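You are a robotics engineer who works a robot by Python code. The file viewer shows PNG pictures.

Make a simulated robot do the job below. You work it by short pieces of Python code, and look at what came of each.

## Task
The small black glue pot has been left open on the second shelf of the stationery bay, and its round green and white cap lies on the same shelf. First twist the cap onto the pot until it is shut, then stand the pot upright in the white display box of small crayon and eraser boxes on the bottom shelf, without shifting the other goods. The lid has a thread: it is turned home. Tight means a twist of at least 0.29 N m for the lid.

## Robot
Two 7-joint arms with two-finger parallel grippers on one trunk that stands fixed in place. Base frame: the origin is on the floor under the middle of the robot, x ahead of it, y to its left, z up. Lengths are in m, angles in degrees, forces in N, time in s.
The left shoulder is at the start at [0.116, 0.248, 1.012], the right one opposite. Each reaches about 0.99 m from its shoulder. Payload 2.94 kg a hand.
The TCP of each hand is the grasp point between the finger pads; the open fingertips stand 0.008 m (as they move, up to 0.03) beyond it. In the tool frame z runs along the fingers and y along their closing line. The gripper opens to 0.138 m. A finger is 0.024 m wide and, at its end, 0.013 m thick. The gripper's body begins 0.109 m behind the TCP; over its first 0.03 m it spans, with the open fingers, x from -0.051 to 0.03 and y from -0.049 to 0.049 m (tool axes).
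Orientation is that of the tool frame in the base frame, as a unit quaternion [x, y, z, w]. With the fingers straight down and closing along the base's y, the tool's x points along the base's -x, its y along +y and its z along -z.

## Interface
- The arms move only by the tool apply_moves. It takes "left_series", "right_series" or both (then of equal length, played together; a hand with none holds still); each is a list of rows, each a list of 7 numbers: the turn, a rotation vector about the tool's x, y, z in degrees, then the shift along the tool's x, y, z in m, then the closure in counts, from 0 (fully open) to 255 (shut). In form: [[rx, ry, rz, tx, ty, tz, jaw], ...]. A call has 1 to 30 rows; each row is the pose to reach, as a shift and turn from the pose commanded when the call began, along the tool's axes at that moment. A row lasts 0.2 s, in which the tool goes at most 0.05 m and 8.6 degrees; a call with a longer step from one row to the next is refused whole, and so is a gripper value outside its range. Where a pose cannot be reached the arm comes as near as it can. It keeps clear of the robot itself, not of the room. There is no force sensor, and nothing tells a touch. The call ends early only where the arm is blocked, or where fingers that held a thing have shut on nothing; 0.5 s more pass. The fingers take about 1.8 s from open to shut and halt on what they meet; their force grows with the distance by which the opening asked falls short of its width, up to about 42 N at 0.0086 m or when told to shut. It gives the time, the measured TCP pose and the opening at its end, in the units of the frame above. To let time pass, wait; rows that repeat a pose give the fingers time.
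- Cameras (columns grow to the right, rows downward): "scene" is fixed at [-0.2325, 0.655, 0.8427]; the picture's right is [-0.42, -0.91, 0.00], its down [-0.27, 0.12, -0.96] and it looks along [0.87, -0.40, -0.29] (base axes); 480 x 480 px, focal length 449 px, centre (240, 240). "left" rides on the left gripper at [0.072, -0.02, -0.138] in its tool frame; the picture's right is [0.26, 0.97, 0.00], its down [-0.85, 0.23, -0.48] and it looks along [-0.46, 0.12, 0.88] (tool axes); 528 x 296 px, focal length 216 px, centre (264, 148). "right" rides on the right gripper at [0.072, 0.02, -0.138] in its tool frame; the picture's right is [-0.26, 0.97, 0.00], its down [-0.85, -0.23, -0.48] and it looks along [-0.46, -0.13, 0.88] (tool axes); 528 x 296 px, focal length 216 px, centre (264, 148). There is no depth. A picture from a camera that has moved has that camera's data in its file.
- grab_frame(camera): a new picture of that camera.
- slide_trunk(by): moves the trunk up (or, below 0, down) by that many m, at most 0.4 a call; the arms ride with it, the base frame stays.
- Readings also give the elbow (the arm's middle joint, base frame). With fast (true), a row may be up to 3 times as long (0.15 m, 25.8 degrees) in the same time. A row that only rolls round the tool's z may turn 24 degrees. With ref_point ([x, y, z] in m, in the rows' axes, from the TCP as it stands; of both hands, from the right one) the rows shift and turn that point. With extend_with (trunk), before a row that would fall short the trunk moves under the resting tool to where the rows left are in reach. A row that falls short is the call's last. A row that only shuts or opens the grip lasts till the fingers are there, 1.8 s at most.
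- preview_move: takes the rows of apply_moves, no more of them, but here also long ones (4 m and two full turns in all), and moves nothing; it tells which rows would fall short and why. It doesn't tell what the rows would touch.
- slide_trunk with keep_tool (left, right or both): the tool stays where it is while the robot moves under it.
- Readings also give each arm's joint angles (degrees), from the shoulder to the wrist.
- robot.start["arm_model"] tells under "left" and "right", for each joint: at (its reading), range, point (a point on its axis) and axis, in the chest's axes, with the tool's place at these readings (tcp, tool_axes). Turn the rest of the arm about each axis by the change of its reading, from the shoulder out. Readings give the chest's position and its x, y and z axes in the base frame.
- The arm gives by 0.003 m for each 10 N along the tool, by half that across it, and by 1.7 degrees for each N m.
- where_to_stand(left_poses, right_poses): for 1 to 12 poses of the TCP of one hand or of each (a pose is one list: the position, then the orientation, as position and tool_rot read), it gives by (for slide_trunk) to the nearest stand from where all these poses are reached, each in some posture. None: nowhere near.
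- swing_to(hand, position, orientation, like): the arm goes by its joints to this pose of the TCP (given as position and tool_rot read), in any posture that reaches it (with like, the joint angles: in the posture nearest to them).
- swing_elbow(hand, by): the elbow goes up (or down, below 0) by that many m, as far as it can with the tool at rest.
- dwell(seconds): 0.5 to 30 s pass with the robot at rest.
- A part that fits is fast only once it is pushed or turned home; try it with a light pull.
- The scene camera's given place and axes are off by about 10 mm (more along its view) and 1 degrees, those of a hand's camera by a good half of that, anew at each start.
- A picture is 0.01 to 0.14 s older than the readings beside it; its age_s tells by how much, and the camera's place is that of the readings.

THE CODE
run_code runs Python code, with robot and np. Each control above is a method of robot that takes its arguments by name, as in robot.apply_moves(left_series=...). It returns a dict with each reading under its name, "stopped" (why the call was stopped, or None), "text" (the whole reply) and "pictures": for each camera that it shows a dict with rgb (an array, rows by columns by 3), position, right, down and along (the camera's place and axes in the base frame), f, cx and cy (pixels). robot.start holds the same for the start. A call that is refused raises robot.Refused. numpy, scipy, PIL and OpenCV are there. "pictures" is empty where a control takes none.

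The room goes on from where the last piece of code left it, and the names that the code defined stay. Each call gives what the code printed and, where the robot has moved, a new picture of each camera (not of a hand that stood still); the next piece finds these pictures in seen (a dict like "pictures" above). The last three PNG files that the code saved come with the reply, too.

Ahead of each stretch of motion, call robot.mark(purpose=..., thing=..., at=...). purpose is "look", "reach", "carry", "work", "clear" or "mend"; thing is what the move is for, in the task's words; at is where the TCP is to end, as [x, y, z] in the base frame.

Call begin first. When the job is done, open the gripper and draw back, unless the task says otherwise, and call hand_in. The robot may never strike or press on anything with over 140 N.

Request:
begin()

```text
The code runs in /workdir/runs/start0.
time_s: 0.0
left_position: [0.4812, 0.483, 0.9244]
left_tool_rot: [0.0, 1.0, 0.0, 0.0]
left_finger_gap: 0.1383
left_joint angles: [36.3, 121.7, -14.0, 120.2, 121.1, -83.6, 29.1]
left_elbow: [0.1347, 0.5707, 1.2048]
right_position: [0.7061, -0.0346, 0.843]
right_tool_rot: [0.0, 1.0, 0.0, 0.0]
right_finger_gap: 0.1382
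right_joint angles: [87.9, 29.0, -43.9, 85.8, 75.2, -114.5, 67.7]
right_elbow: [0.4972, -0.2908, 0.9658]
trunk travel left (down, up): [-0.186, 0.548]
chest position: [0.0829, -0.0009, 1.0158]
chest axes: [[0.9727, -0.0001, -0.2321], [0.0, 1.0, -0.0003], [0.2321, 0.0003, 0.9727]]
at 0 s; pictures: scene, right, left
```

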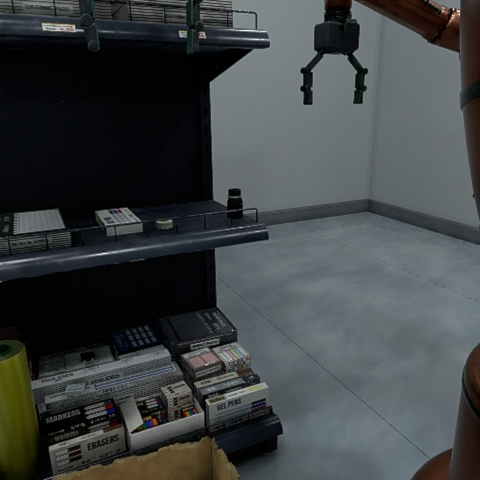

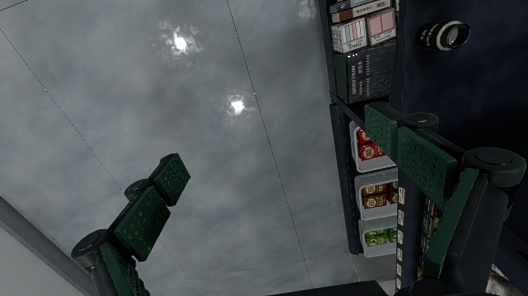

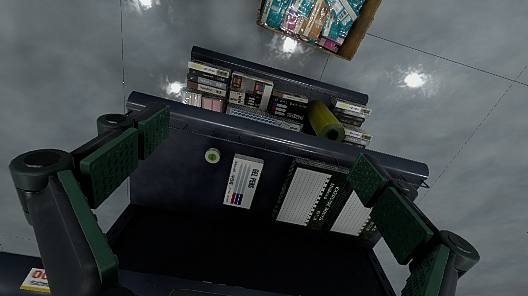

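```python
import json
from PIL import Image
s=robot.start
print(s.keys())
for k,v in s.items():
    if k not in('pictures','text'): print(k,v)
for c,p in s['pictures'].items():
    print(c,{k:v for k,v in p.items() if k!='rgb'})
def up(p,name,box=None,k=3):
    im=Image.fromarray(p['rgb'])
    if box: im=im.crop(box)
    im=im.resize((int(im.width*k),int(im.height*k)),Image.LANCZOS); im.save(name)
up(s['pictures']['scene'],'a.png',k=3)
up(s['pictures']['left'],'b.png',k=3)
up(s['pictures']['right'],'c.png',k=3)
```

```text
dict_keys(['stopped', 'text', 'time_s', 'left_position', 'left_tool_rot', 'left_finger_gap', 'left_joint angles', 'left_elbow', 'right_position', 'right_tool_rot', 'right_finger_gap', 'right_joint angles', 'right_elbow', 'trunk travel left (down, up)', 'chest position', 'chest axes', 'pictures', 'arm_model'])
stopped None
time_s 0.0
left_position [0.4812, 0.483, 0.9244]
left_tool_rot [0.0, 1.0, 0.0, 0.0]
left_finger_gap 0.1383
left_joint angles [36.3, 121.7, -14.0, 120.2, 121.1, -83.6, 29.1]
left_elbow [0.1347, 0.5707, 1.2048]
right_position [0.7061, -0.0346, 0.843]
right_tool_rot [0.0, 1.0, 0.0, 0.0]
right_finger_gap 0.1382
right_joint angles [87.9, 29.0, -43.9, 85.8, 75.2, -114.5, 67.7]
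right_elbow [0.4972, -0.2908, 0.9658]
trunk travel left (down, up) [-0.186, 0.548]
chest position [0.0829, -0.0009, 1.0158]
chest axes [[0.9727, -0.0001, -0.2321], [0.0, 1.0, -0.0003], [0.2321, 0.0003, 0.9727]]
arm_model {'left': {'at': [36.33, 121.68, -14.03, 120.16, 121.14, -83.64, 29.09], 'range': [[-66.0, 170.0], [-23.0, 147.0], [-147.0, 147.0], [2.0, 144.0], [-164.0, 164.0], [-115.0, 115.0], [-172.0, 172.0]], 'point': [[0.0195, 0.1746, 0.0001], [0.0325, 0.2473, 0.0042], [0.0158, 0.3445, 0.058], [0.0061, 0.5695, 0.1958], [0.1129, 0.5389, 0.2254], [0.3485, 0.4825, 0.2549], [0.3612, 0.4826, 0.2014]], 'axis': [[0.0002, -0.9553, -0.2958], [0.8054, -0.1752, 0.5663], [0.1485, -0.8653, -0.4789], [0.3614, 0.4982, -0.7881], [-0.8705, 0.4832, -0.0938], [-0.4728, -0.8739, -0.1131], [-0.2322, -0.0003, 0.9727]], 'slides': [False, False, False, False, False, False, False], 'tcp': [0.4081, 0.4826, 0.0049], 'tool_axes': [[-0.9727, 0.0, -0.2322], [-0.0001, 1.0, 0.0003], [0.2322, 0.0003, -0.9727]]}, 'right': {'at': [87.93, 28.97, -43.88, 85.78, 75.21, -114.52, 67.73], 'range': [[-66.0, 170.0], [-23.0, 147.0], [-147.0, 147.0], [2.0, 144.0], [-164.0, 164.0], [-115.0, 115.0], [-172.0, 172.0]], 'point': [[0.0196, -0.1753, 0.0], [0.0414, -0.243, 0.0201], [0.1513, -0.2661, 0.0231], [0.413, -0.2927, 0.0455], [0.4699, -0.2081, 0.0987], [0.585, -0.035, 0.2265], [0.5977, -0.035, 0.173]], 'axis': [[-0.0001, -0.9554, 0.2952], [-0.0358, -0.295, -0.9548], [0.9783, -0.2055, 0.0269], [-0.1224, -0.4681, 0.8751], [0.2387, 0.842, 0.4838], [0.9002, -0.3788, 0.215], [0.2324, 0.0001, -0.9726]], 'slides': [False, False, False, False, False, False, False], 'tcp': [0.6447, -0.035, -0.0235], 'tool_axes': [[-0.9726, -0.0001, -0.2324], [-0.0001, 1.0, 0.0001], [0.2324, 0.0001, -0.9726]]}}
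scene {'position': array([-0.2325,  0.655 ,  0.8427]), 'right': array([-0.4206, -0.9072,  0.    ]), 'down': array([-0.2669,  0.1238, -0.9557]), 'along': array([ 0.8671, -0.402 , -0.2942]), 'f': 449.2, 'cx': 240.0, 'cy': 240.0, 'age_s': 0.035}
right {'position': array([ 0.6325, -0.015 ,  0.9801]), 'right': array([ 0.2628,  0.9649, -0.0014]), 'down': array([ 0.8489, -0.2305,  0.4757]), 'along': array([ 0.4586, -0.1262, -0.8797]), 'f': 216.4, 'cx': 264.0, 'cy': 148.0, 'age_s': 0.025}
left {'position': array([0.4098, 0.4636, 1.0618]), 'right': array([-2.612e-01,  9.653e-01,  3.000e-04]), 'down': array([0.8486, 0.2296, 0.4766]), 'along': array([ 0.46  ,  0.1247, -0.8791]), 'f': 216.4, 'cx': 264.0, 'cy': 148.0, 'age_s': 0.032}
at 0 s; pictures: a.png, b.png, c.png
```

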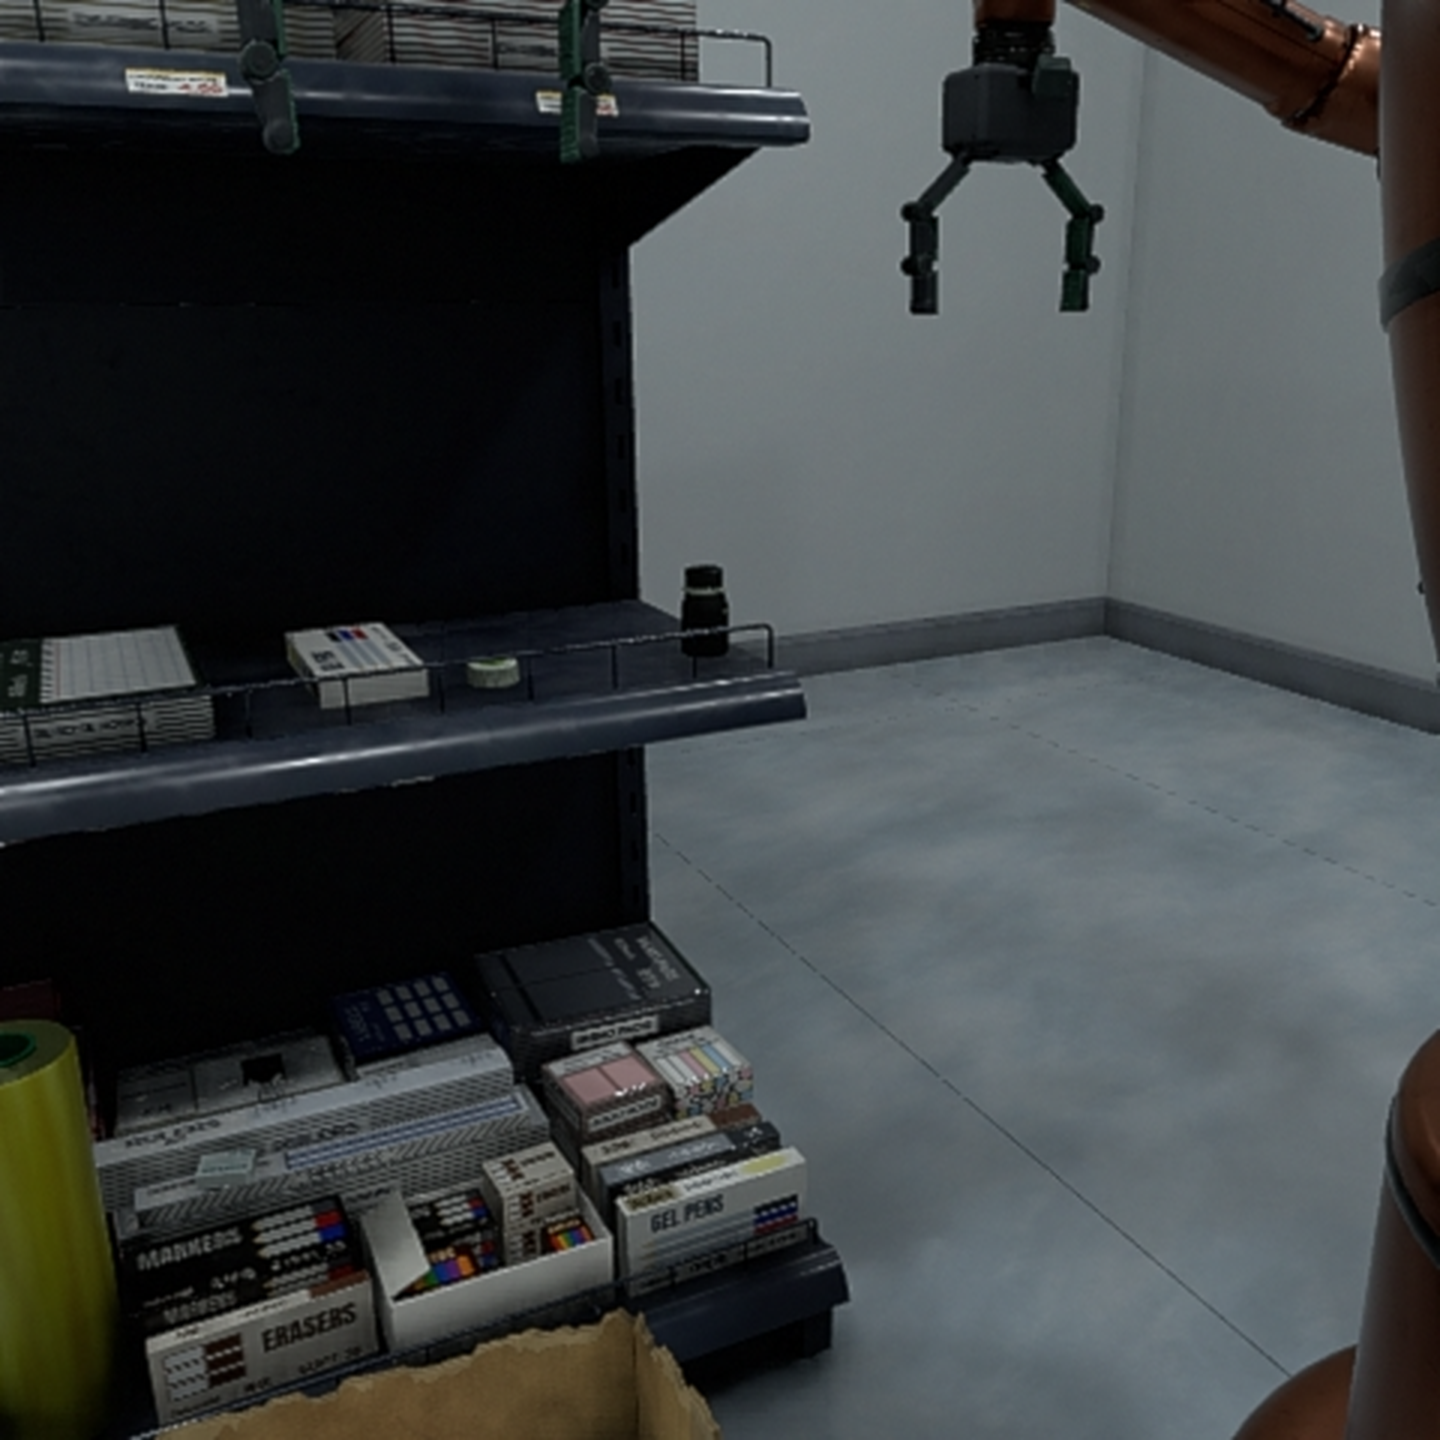

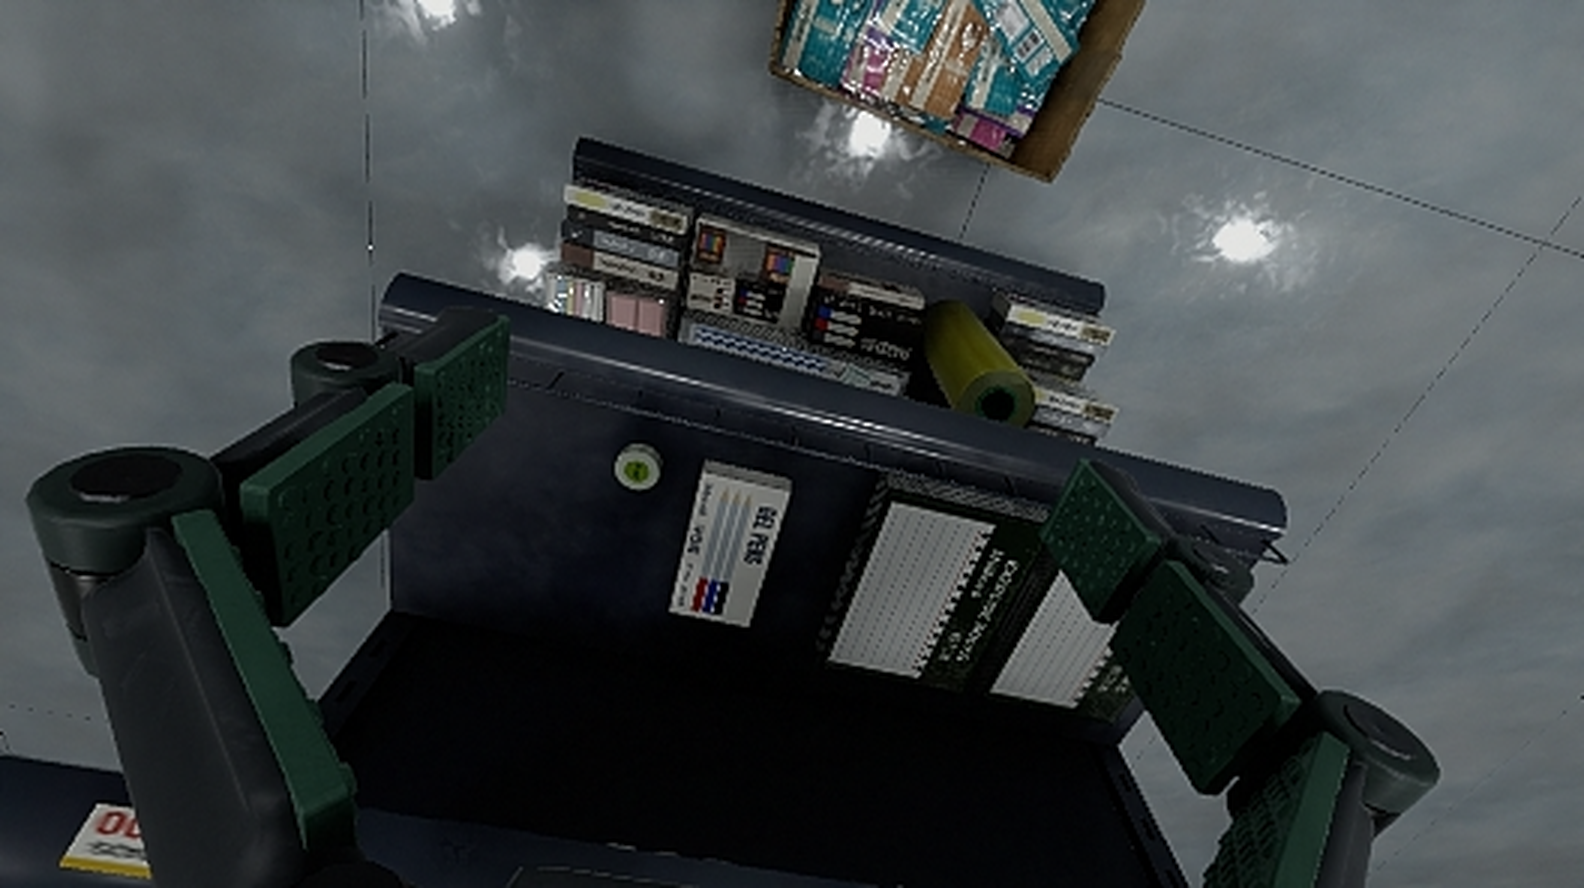

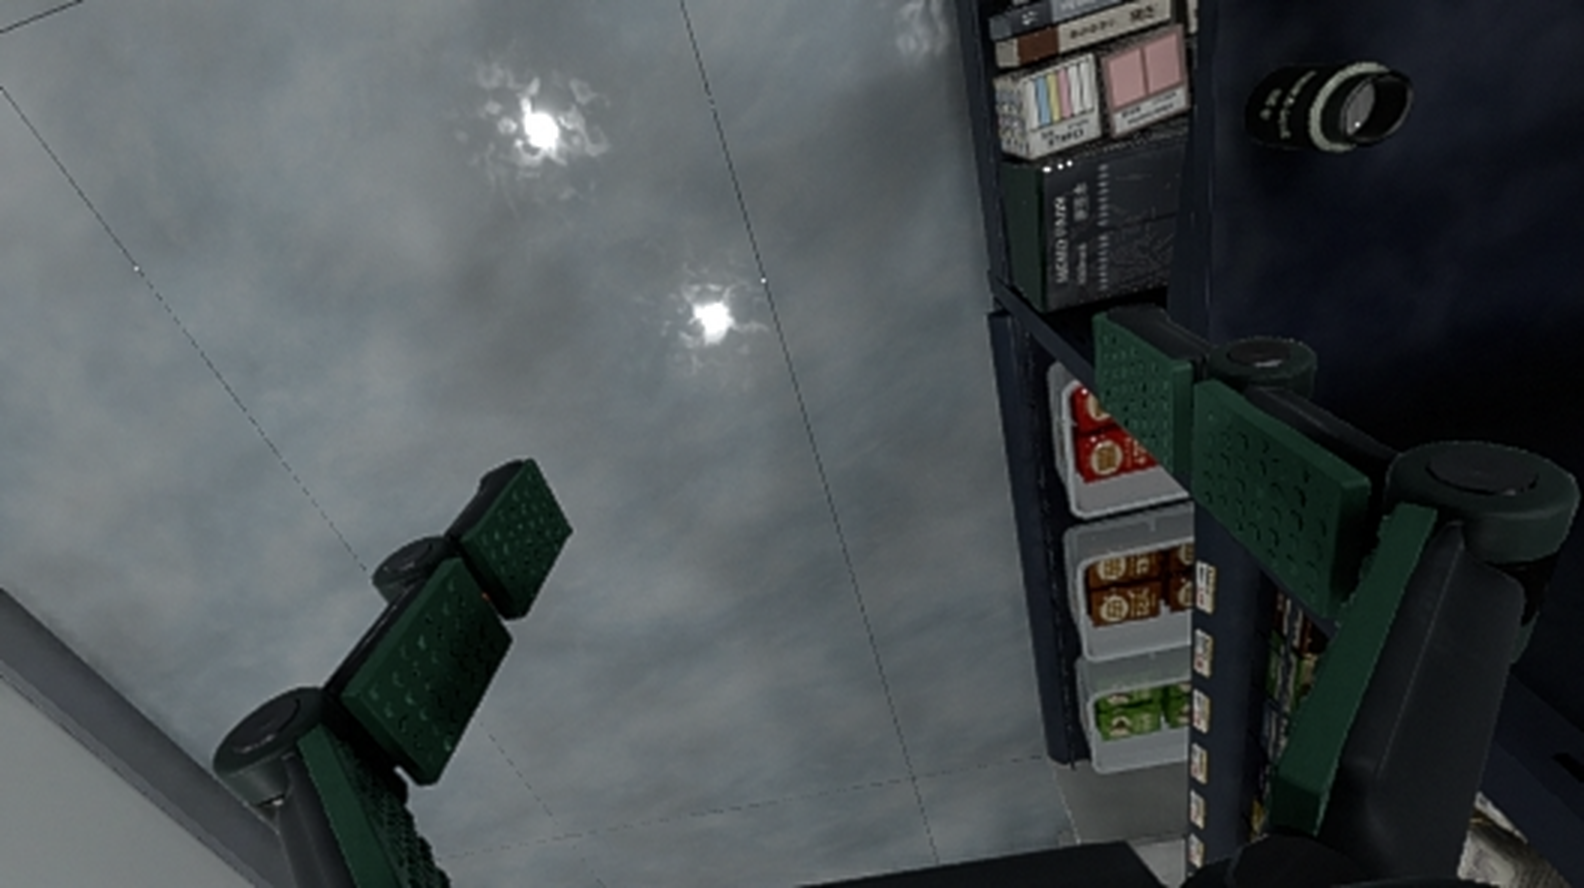

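```python
from scipy.spatial.transform import Rotation as R
P0=s['pictures']
def ray(p,u,v):
    d=p['along']+p['right']*(u-p['cx'])/p['f']+p['down']*(v-p['cy'])/p['f']
    return np.array(p['position']),d/np.linalg.norm(d)
def tri(*obs):
    A=np.zeros((3,3));b=np.zeros(3);rs=[ray(*o) for o in obs]
    for o,d in rs:
        M=np.eye(3)-np.outer(d,d);A+=M;b+=M@o
    x=np.linalg.solve(A,b)
    return x,[float(np.linalg.norm(np.cross(x-o,d))) for o,d in rs]
def onz(p,u,v,z):
    o,d=ray(p,u,v);return o+d*(z-o[2])/d[2]
def onx(p,u,v,x):
    o,d=ray(p,u,v);return o+d*(x-o[0])/d[0]
def proj(p,X):
    d=np.array(X)-p['position'];z=d@p['along']
    return np.array([p['cx']+p['f']*(d@p['right'])/z,p['cy']+p['f']*(d@p['down'])/z])
def up(p,name,box=None,k=3,g=1.0):
    a=p['rgb'].astype(float)/255
    im=Image.fromarray((a**g*255).astype(np.uint8))
    if box: im=im.crop(box)
    im=im.resize((int(im.width*k),int(im.height*k)),Image.BICUBIC); im.save(name)
np.set_printoptions(precision=4,suppress=True)
S,L,Rr=P0['scene'],P0['left'],P0['right']
print('pot top',tri((S,234.7,190),(Rr,458.7,36)))
print('cap',tri((S,164.3,221),(L,212,156.5)))
print('shelf2 front corner',tri((S,267,226),(L,130,95)))
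print('bottom shelf corner',tri((S,281,420),(L,192,48)))
print('gelpens front right corner top',tri((S,142.5,221),(L,234.3,158)))
up(S,'a.png',(130,170,290,260),8,0.6)
up(S,'b.png',(90,320,290,480),7,0.7)
up(L,'c.png',(170,30,330,130),9,0.7)
```

```text
pot top (array([0.7063, 0.2354, 0.6488]), [0.002408155233365835, 0.002408155233365949])
cap (array([0.7131, 0.4059, 0.5905]), [0.004111555105417807, 0.004111555105417849])
shelf2 front corner (array([0.6089, 0.2036, 0.5802]), [0.0039609746181843535, 0.003960974618184209])
bottom shelf corner (array([0.5402, 0.1972, 0.1188]), [0.0071440129277518735, 0.007144012927751778])
gelpens front right corner top (array([0.6953, 0.4596, 0.6012]), [0.005785063662895749, 0.005785063662895738])
at 0 s; pictures: a.png, b.png, c.png
```

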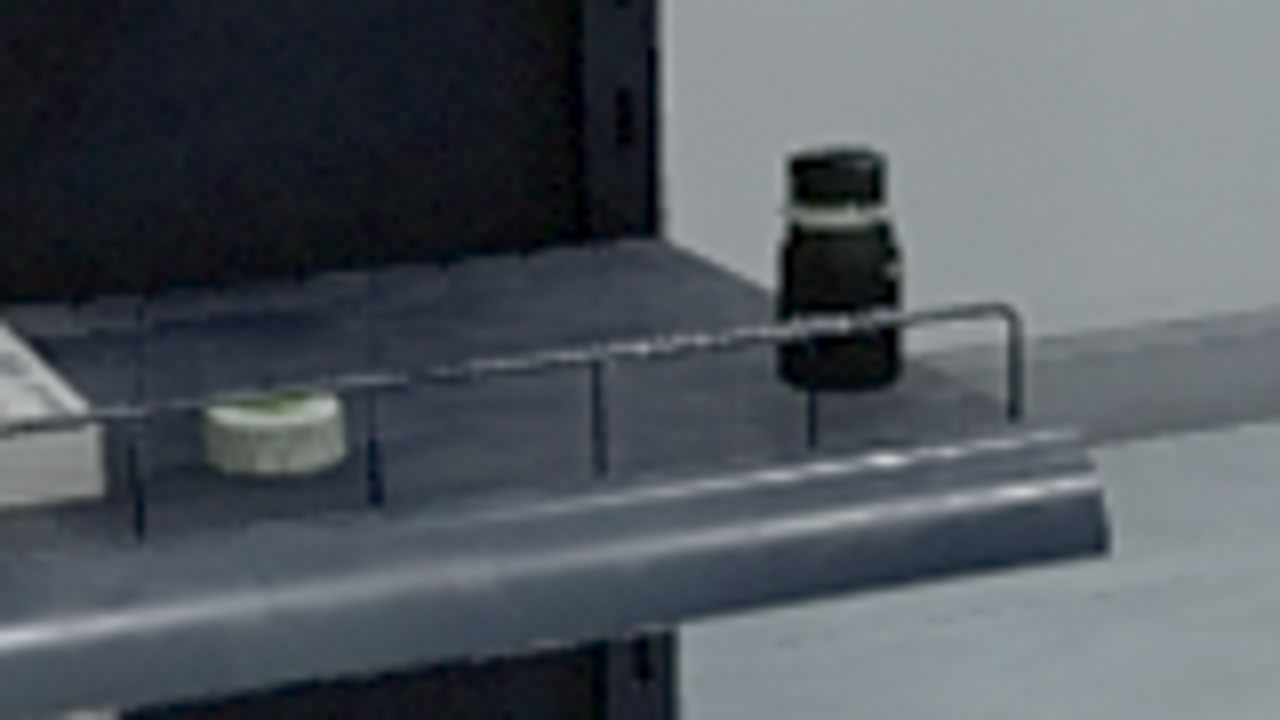

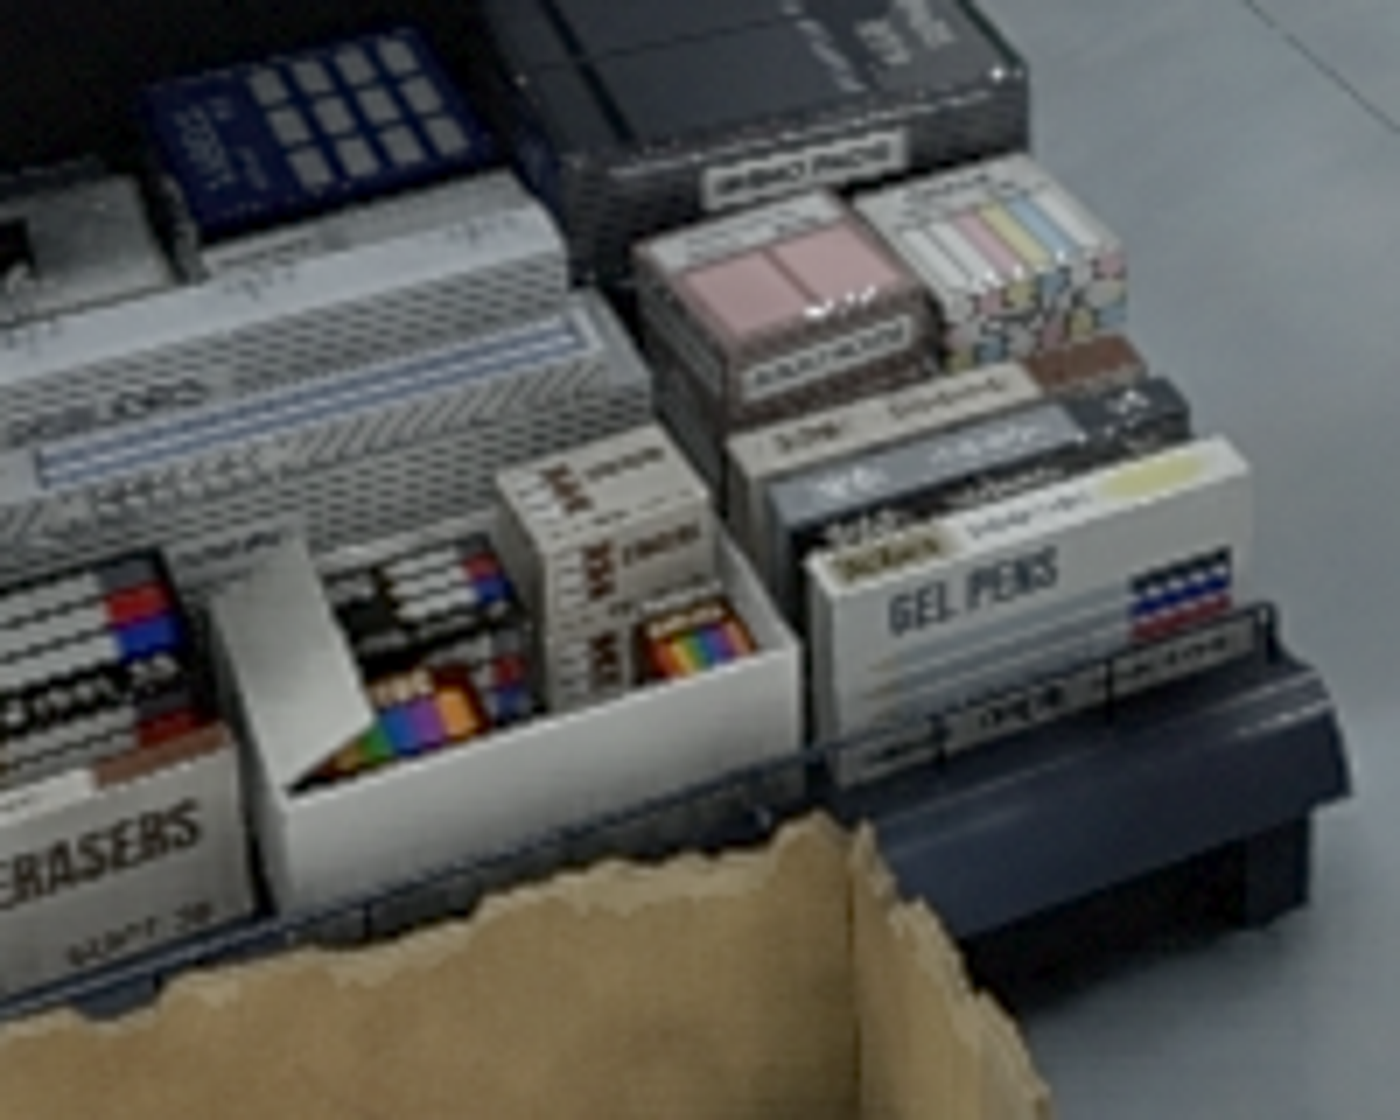

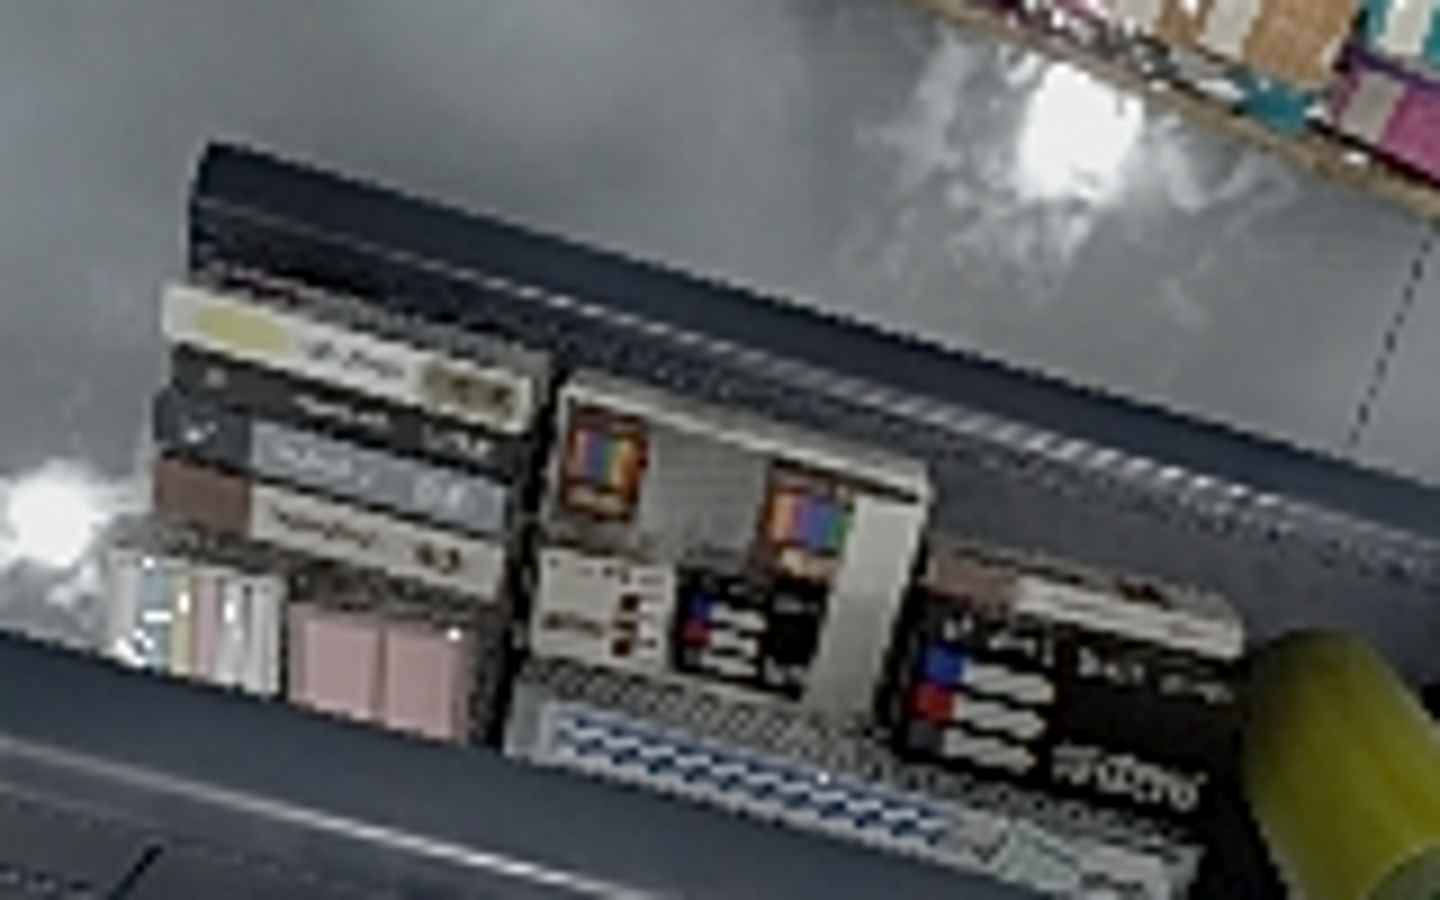

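```python
def sb(u,v): return (S,90+u/7,320+v/7)
def lb(u,v): return (L,170+u/9,30+v/9)
def sa(u,v): return (S,130+u/8,170+v/8)
print('box front right top',tri(sb(798,645),lb(560,388)))
print('box front left top',tri(sb(283,795),lb(930,490)))
print('box back left top',tri(sb(210,600),lb(870,722)))
print('flap back',tri(sb(297,533),lb(803,705)))
print('flap front',tri(sb(375,722),lb(856,497)))
print('eraser stack top FL',tri(sb(540,540),lb(678,565)))
print('eraser stack top FR',tri(sb(712,490),lb(540,545)))
print('eraser stack top BL',tri(sb(497,472),lb(668,672)))
print('crayon R back left',tri(sb(640,615),lb(635,525)))
print('crayon L back right',tri(sb(468,668),lb(757,568)))
print('gel pens TL',tri(sb(825,600),lb(530,375)))
print('gel pens TR',tri(sb(1252,470),lb(170,288)))
print('pot bottom', onx(*sa(840,378),0.706), onx(*sa(840,148),0.706))
print('pot width', onx(*sa(779,300),0.706)-onx(*sa(903,300),0.706))
o,d=ray(*sa(840,300)); dist=(np.array([.706,.235,.62])-o)@S['along'];print(dist, 124/8*dist/449,96/8*dist/449, 110/8*dist/449)
dist=(np.array([.713,.406,.59])-o)@S['along'];print(dist,140/8*dist/449,55/8*dist/449)
for x in(0.6,0.62,0.64,0.66):
  print(x,'rail top',onx(*sa(1012,310),x),'bottom',onx(*sa(1015,422),x),'top shelf',onx(S,268,31,x),onx(S,269,47,x), 'shelf2',onx(*sa(1108,550),x))
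print('back panel',onz(*sa(660,237),0.575))
print('carton',tri((S,212,437),(L,257,22)))
up(Rr,'a.png',(380,0,500,80),10,0.6)
up(L,'b.png',(160,110,280,190),10,0.6)
```

```text
box front right top (array([0.5825, 0.3746, 0.1703]), [0.00688188780331913, 0.006881887803319105])
box front left top (array([0.5814, 0.5419, 0.1733]), [0.008209161170993207, 0.008209161170993073])
box back left top (array([0.6943, 0.5444, 0.1657]), [0.009407993835819037, 0.009407993835819082])
flap back (array([0.6891, 0.5126, 0.1852]), [0.006856144029661211, 0.006856144029661334])
flap front (array([0.5914, 0.5106, 0.1813]), [0.007813416214043441, 0.007813416214043611])
eraser stack top FL (array([0.6385, 0.4427, 0.1942]), [0.006335757180379919, 0.0063357571803799835])
eraser stack top FR (array([0.6471, 0.3809, 0.1888]), [0.006729367742773046, 0.00672936774277316])
eraser stack top BL (array([0.6879, 0.4465, 0.1897]), [0.008982496650495386, 0.008982496650495341])
crayon R back left (array([0.6338, 0.4154, 0.1593]), [0.01014939072114622, 0.010149390721146102])
crayon L back right (array([0.6394, 0.4735, 0.154 ]), [0.0109141833932237, 0.010914183393223805])
gel pens TL (array([0.5778, 0.3646, 0.1876]), [0.0049475883078890824, 0.004947588307889187])
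gel pens TR (array([0.5822, 0.2091, 0.1861]), [0.007594265834147011, 0.0075942658341469705])
pot bottom [0.706  0.2329 0.5821] [0.706  0.2327 0.6507]
pot width [0.     0.0399 0.0039]
1.04813169 0.03618271981069043 0.02801242824053452 0.032097574025612474
0.99428539 0.038752771325167044 0.015224303020601336
0.6 rail top [0.6    0.2303 0.6249] bottom [0.6    0.229  0.5939] top shelf [0.6    0.2098 0.9725] [0.6    0.207  0.9442] shelf2 [0.6    0.1998 0.5542]
0.62 rail top [0.62   0.2201 0.6196] bottom [0.62   0.2188 0.5879] top shelf [0.62   0.1991 0.9756] [0.62   0.1962 0.9467] shelf2 [0.62   0.1889 0.5472]
0.64 rail top [0.64   0.2099 0.6144] bottom [0.64   0.2086 0.5819] top shelf [0.64   0.1884 0.9787] [0.64   0.1854 0.9491] shelf2 [0.64   0.178  0.5403]
0.66 rail top [0.66   0.1997 0.6092] bottom [0.66   0.1983 0.5759] top shelf [0.66   0.1777 0.9818] [0.66   0.1747 0.9515] shelf2 [0.66   0.167  0.5334]
back panel [0.9458 0.1954 0.575 ]
carton (array([0.39  , 0.4293, 0.2725]), [0.0072629808457905535, 0.007262980845790476])
at 0 s; pictures: a.png, b.png
```

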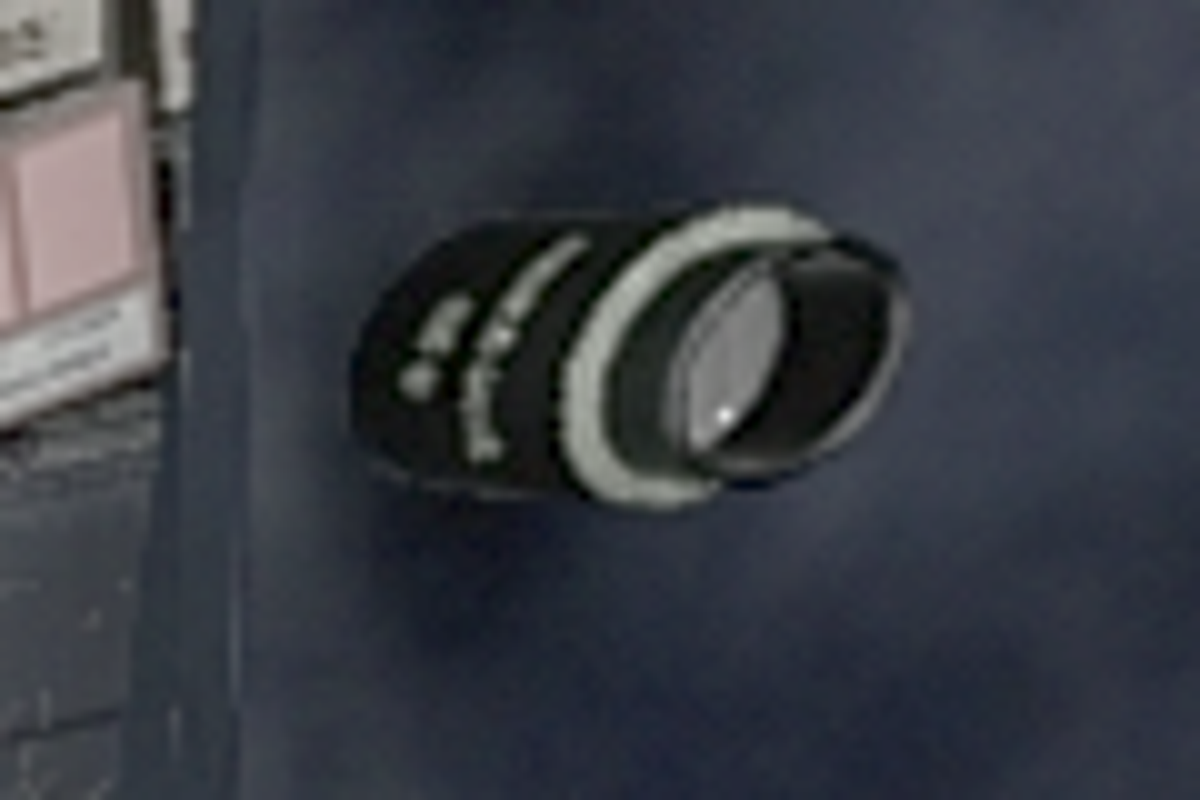

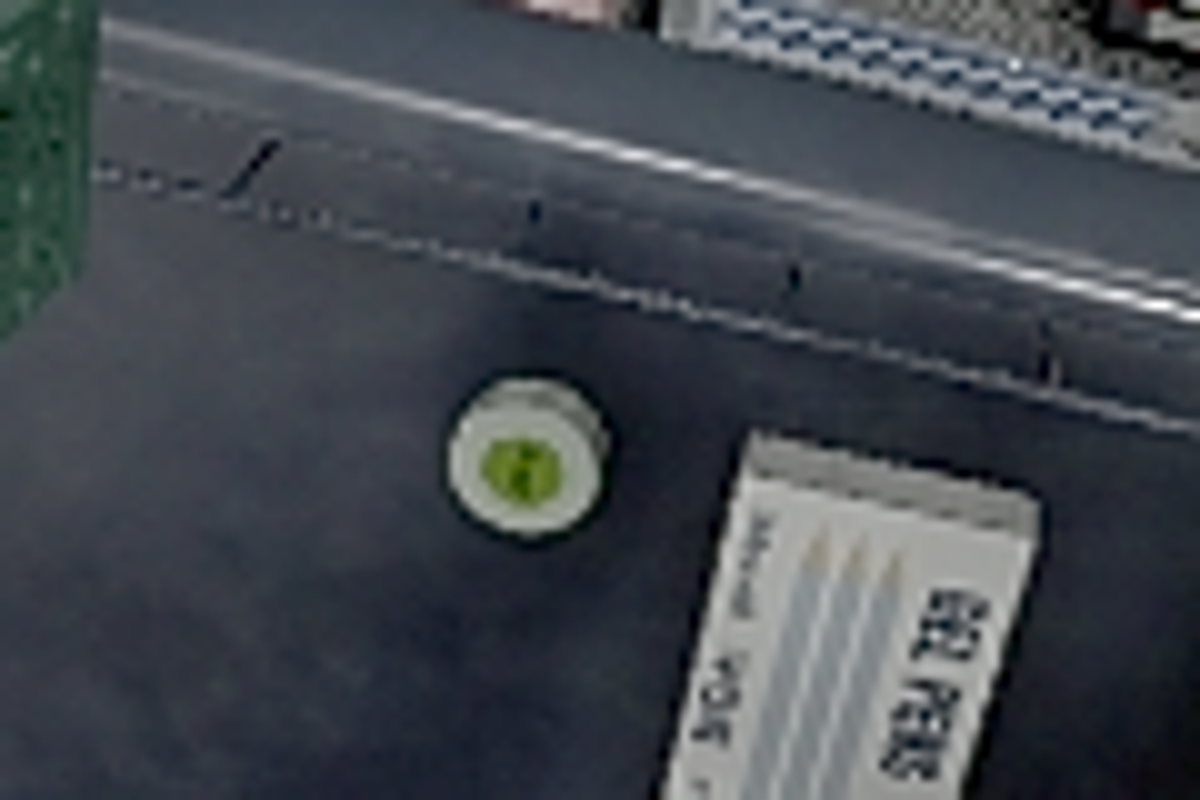

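```python
from scipy.optimize import least_squares
AM=s['arm_model']
def Rdown(yaw): return R.from_euler('z',yaw,degrees=True)*R.from_quat([0,1,0,0])
def Rside(az,tilt=0):
    a,t=np.radians([az,tilt])
    z=np.array([np.cos(a)*np.cos(t),np.sin(a)*np.cos(t),-np.sin(t)])
    y=np.array([np.sin(a),-np.cos(a),0]);x=np.cross(y,z)
    return R.from_matrix(np.c_[x,y,z])
def pose(p,r): return [float(v) for v in list(p)+list(r.as_quat())]
def fk(hand,q,st):
    m=AM[hand];T=np.eye(4);pts=[];axs=[]
    for i in range(7):
        p=np.array(m['point'][i]);a=np.array(m['axis'][i]);a=a/np.linalg.norm(a)
        pts.append(T[:3,:3]@p+T[:3,3]);axs.append(T[:3,:3]@a)
        Ri=R.from_rotvec(a*np.radians(q[i]-m['at'][i])).as_matrix()
        Ti=np.eye(4);Ti[:3,:3]=Ri;Ti[:3,3]=p-Ri@p;T=T@Ti
    tcp=T[:3,:3]@np.array(m['tcp'])+T[:3,3];Rt=T[:3,:3]@np.array(m['tool_axes']).T
    C=np.array(st['chest axes']).T;c=np.array(st['chest position'])
    return C@tcp+c,R.from_matrix(C@Rt),np.array(pts)@C.T+c,np.array(axs)@C.T
for h in('left','right'):
    t,r,pts,axs=fk(h,s[h+'_joint angles'],s);print(h,t,r.as_quat());print(pts);print(axs)
lp=[pose([.713,.406,.612],Rdown(0)),pose([.5,.22,.72],Rdown(0)),pose([.612,.445,.20],Rdown(0))]
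rp=[pose([.706,.222,.603],Rside(90)),pose([.5,.21,.65],Rside(75))]
for a in lp: print(robot.where_to_stand(left_poses=[a])['text'])
for a in rp: print(robot.where_to_stand(right_poses=[a])['text'])
print(robot.where_to_stand(left_poses=lp,right_poses=rp+[rp[1]])['text'])
```

```text
left [0.4811 0.4816 0.9257] [0.0002 1.     0.0004 0.0004]
[[0.1019 0.1737 1.0113]
 [0.1155 0.2464 1.0123]
 [0.1117 0.3436 1.0685]
 [0.1343 0.5686 1.2048]
 [0.245  0.5379 1.2087]
 [0.481  0.4814 1.1827]
 [0.4809 0.4815 1.1277]]
[[-0.0685 -0.9553 -0.2875]
 [ 0.915  -0.175   0.3635]
 [ 0.0333 -0.8652 -0.5003]
 [ 0.1686  0.4983 -0.8505]
 [-0.8682  0.4837  0.1112]
 [-0.4867 -0.8736 -0.001 ]
 [-0.0007 -0.0007  1.    ]]
right [ 0.7046 -0.0363  0.843 ] [-0.0001  1.     -0.0002  0.0002]
[[ 0.102  -0.1762  1.0113]
 [ 0.1278 -0.2439  1.0258]
 [ 0.2354 -0.2671  1.0032]
 [ 0.4951 -0.2939  0.9641]
 [ 0.5629 -0.2093  1.0026]
 [ 0.7045 -0.0361  1.1   ]
 [ 0.7045 -0.0362  1.0451]]
[[ 0.0684 -0.9553  0.2875]
 [-0.2569 -0.2953 -0.9202]
 [ 0.9576 -0.2062 -0.2011]
 [ 0.0842 -0.4675  0.88  ]
 [ 0.3448  0.8422  0.4144]
 [ 0.9254 -0.3791  0.0004]
 [ 0.0003 -0.0004 -1.    ]]
by: -0.1
by: 0.0
by: -0.1
by: -0.1
by: 0.0
by: -0.1
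at 0 s; pictures: scene
```

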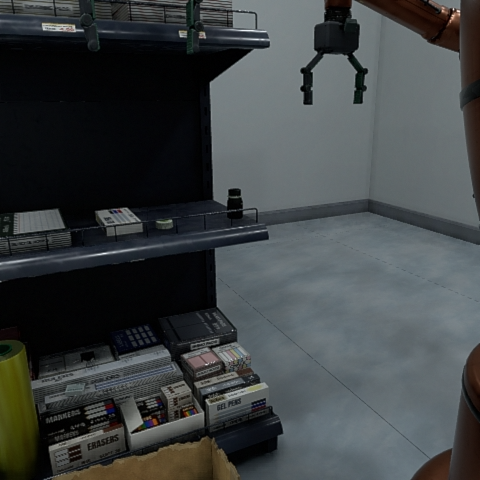

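```python
def ik(hand,p,r,q0,st,elz=None,wq=0.002):
    rg=np.array(AM[hand]['range']);q0=np.clip(np.array(q0,float),rg[:,0]+1.1,rg[:,1]-1.1)
    def f(q):
        t,rr,pts,_=fk(hand,q,st)
        e=list((t-np.array(p))*100)+list((rr*r.inv()).as_rotvec()*30)+list((q-q0)*wq)
        if elz is not None:e.append((pts[3][2]-elz)*10)
        return e
    o=least_squares(f,q0,bounds=(rg[:,0]+1,rg[:,1]-1))
    t,rr,pts,_=fk(hand,o.x,st)
    return o.x,np.linalg.norm(t-p),pts
for cz,cx,bow in((0.866,0.083,13.4),(0.866,0.16,28),(0.83,0.19,33)):
    st={'chest position':[cx,0,cz],'chest axes':R.from_euler('y',bow,degrees=True).as_matrix().T}
    print('chest',cz,cx,bow)
    for h,p,r,els in(('left',[.713,.406,.612],Rdown(0),(0.85,0.95,None)),('left',[.5,.22,.72],Rdown(0),(0.9,1.0)),('left',[.612,.445,.2],Rdown(0),(0.6,0.7)),('right',[.706,.222,.603],Rside(85),(0.7,None)),('right',[.5,.21,.65],Rside(85),(0.7,None))):
        for e in els:
            q,err,pts=ik(h,p,r,s[h+'_joint angles'],st,e)
            print(h,p,e,q.round(0),round(err,4),pts[3].round(3))
```

```text
chest 0.866 0.083 13.4
left [0.713, 0.406, 0.612] 0.85 [ 75.  69. -53.  89.  86. -94.  35.] 0.0 [0.375 0.525 0.85 ]
left [0.713, 0.406, 0.612] 0.95 [100.  74. -92.  89. 102. -76.  34.] 0.0 [0.38  0.512 0.948]
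left [0.713, 0.406, 0.612] None [ 71.  67. -46.  88.  83. -97.  35.] 0.0 [0.376 0.521 0.829]
left [0.5, 0.22, 0.72] 0.9 [-65. 135.  96. 129. 110. -83.  72.] 0.0001 [0.306 0.52  1.009]
left [0.5, 0.22, 0.72] 1.0 [-65. 135.  96. 129. 110. -83.  73.] 0.0 [0.306 0.52  1.009]
left [0.612, 0.445, 0.2] 0.6 [ 36.  42. -36.  66.  50. -69.  18.] 0.0 [0.285 0.458 0.601]
left [0.612, 0.445, 0.2] 0.7 [ 55.  55. -83.  69.  77. -47.  31.] 0.0 [0.351 0.492 0.699]
right [0.706, 0.222, 0.603] 0.7 [ 72.  24. -57.  67. 154. -33.  86.] 0.0 [ 0.456 -0.291  0.698]
right [0.706, 0.222, 0.603] None [ 52.  -1. -12.  74.  88. -58. 112.] 0.0 [ 0.36  -0.188  0.582]
right [0.5, 0.21, 0.65] 0.7 [ 49.  31. -60. 120.  56. -13. 171.] 0.0012 [ 0.354 -0.378  0.602]
right [0.5, 0.21, 0.65] None [ 20. -12. -21. 120.  61. -71. 132.] 0.0 [ 0.167 -0.149  0.503]
chest 0.866 0.16 28
left [0.713, 0.406, 0.612] 0.85 [ 75.  83. -42. 107.  89. -93.  43.] 0.0 [0.393 0.568 0.85 ]
left [0.713, 0.406, 0.612] 0.95 [112.  90. -89. 108.  99. -76.  41.] 0.0 [0.397 0.557 0.947]
left [0.713, 0.406, 0.612] None [ 71.  80. -34. 107.  86. -97.  42.] 0.0 [0.394 0.566 0.827]
left [0.5, 0.22, 0.72] 0.9 [-65. 126. 116. 143. 111. -89.  83.] 0.0003 [0.363 0.551 0.97 ]
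left [0.5, 0.22, 0.72] 1.0 [-43. 125.  93. 143. 114. -83.  81.] 0.0 [0.351 0.545 1.005]
left [0.612, 0.445, 0.2] 0.6 [ 35.  51. -31.  85.  48. -69.  27.] 0.0 [0.29  0.506 0.601]
left [0.612, 0.445, 0.2] 0.7 [ 55.  67. -71.  87.  63. -48.  42.] 0.0 [0.366 0.542 0.699]
right [0.706, 0.222, 0.603] 0.7 [ 84.  36. -63.  87. 162. -19.  82.] 0.0 [ 0.529 -0.339  0.698]
right [0.706, 0.222, 0.603] None [ 54.  -4.  -9.  94.  75. -63. 121.] 0.0 [ 0.36  -0.169  0.527]
right [0.5, 0.21, 0.65] 0.7 [ 48.  27. -53. 131.  43. -26. 171.] 0.0012 [ 0.348 -0.357  0.53 ]
right [0.5, 0.21, 0.65] None [ 23. -15. -25. 131.  53. -75. 132.] 0.0 [ 0.164 -0.129  0.499]
chest 0.83 0.19 33
left [0.713, 0.406, 0.612] 0.85 [ 82.  91. -42. 113.  95. -93.  45.] 0.0 [0.399 0.58  0.849]
left [0.713, 0.406, 0.612] 0.95 [ 137.   96. -108.  114.  102.  -76.   42.] 0.0 [0.399 0.561 0.945]
left [0.713, 0.406, 0.612] None [ 73.  86. -28. 113.  92. -99.  45.] 0.0 [0.403 0.578 0.812]
left [0.5, 0.22, 0.72] 0.9 [-41. 123. 107. 143. 122. -91.  83.] 0.0053 [0.376 0.552 0.96 ]
left [0.5, 0.22, 0.72] 1.0 [-13. 124.  78. 143. 126. -85.  80.] 0.0045 [0.358 0.544 0.995]
left [0.612, 0.445, 0.2] 0.6 [ 35.  60. -31.  97.  51. -69.  34.] 0.0 [0.3   0.545 0.601]
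left [0.612, 0.445, 0.2] 0.7 [ 57.  76. -70.  99.  61. -48.  48.] 0.0 [0.378 0.569 0.698]
right [0.706, 0.222, 0.603] 0.7 [ 92.  42. -66.  98. 163. -11.  85.] 0.0001 [ 0.566 -0.358  0.686]
right [0.706, 0.222, 0.603] None [ 56.  -7.  -8. 103.  67. -68. 128.] 0.0 [ 0.365 -0.147  0.482]
right [0.5, 0.21, 0.65] 0.7 [ 47.  21. -48. 137.  40. -39. 171.] 0.0012 [ 0.343 -0.322  0.468]
right [0.5, 0.21, 0.65] None [ 26. -18. -28. 137.  47. -79. 136.] 0.0 [ 0.175 -0.108  0.47 ]
at 0 s; pictures: none, as the robot has not moved
```

```python
LOG=[]
def snap(st,cams=('scene','left','right')):
    d={}
    for c in cams:
        g=robot.grab_frame(camera=c); d[c]=g['pictures'][c]
    LOG.append((st,d)); return d
LOG.append((s,P0))
robot.mark(purpose='reach',thing='glue pot and its cap',at=[0.706,-0.035,0.713])
st=robot.slide_trunk(by=-0.13)
print(st['text'])
P1=snap(st)
up(P1['scene'],'a.png',(160,0,480,260),4,0.7)
up(P1['left'],'b.png',None,3,0.7)
up(P1['right'],'c.png',None,3,0.7)
```

```text
time_s: 2.3
left_position: [0.4819, 0.4845, 0.795]
left_tool_rot: [0.0, 1.0, 0.0, 0.001]
left_finger_gap: 0.1383
left_joint angles: [58.9, 138.8, -33.0, 128.7, 129.3, -74.1, 21.7]
left_elbow: [0.1337, 0.5241, 1.1287]
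right_position: [0.7068, -0.0355, 0.7124]
right_tool_rot: [0.001, 1.0, -0.001, 0.002]
right_finger_gap: 0.1382
right_joint angles: [95.4, 36.9, -44.8, 101.0, 82.0, -115.1, 79.1]
right_elbow: [0.5489, -0.3283, 0.8269]
trunk travel left (down, up): [-0.056, 0.678]
chest position: [0.1418, -0.0, 0.8843]
chest axes: [[0.9182, -0.0001, -0.396], [-0.0001, 1.0, -0.0004], [0.396, 0.0004, 0.9182]]
at 2 s; pictures: scene, right, left, a.png, b.png, c.png
```

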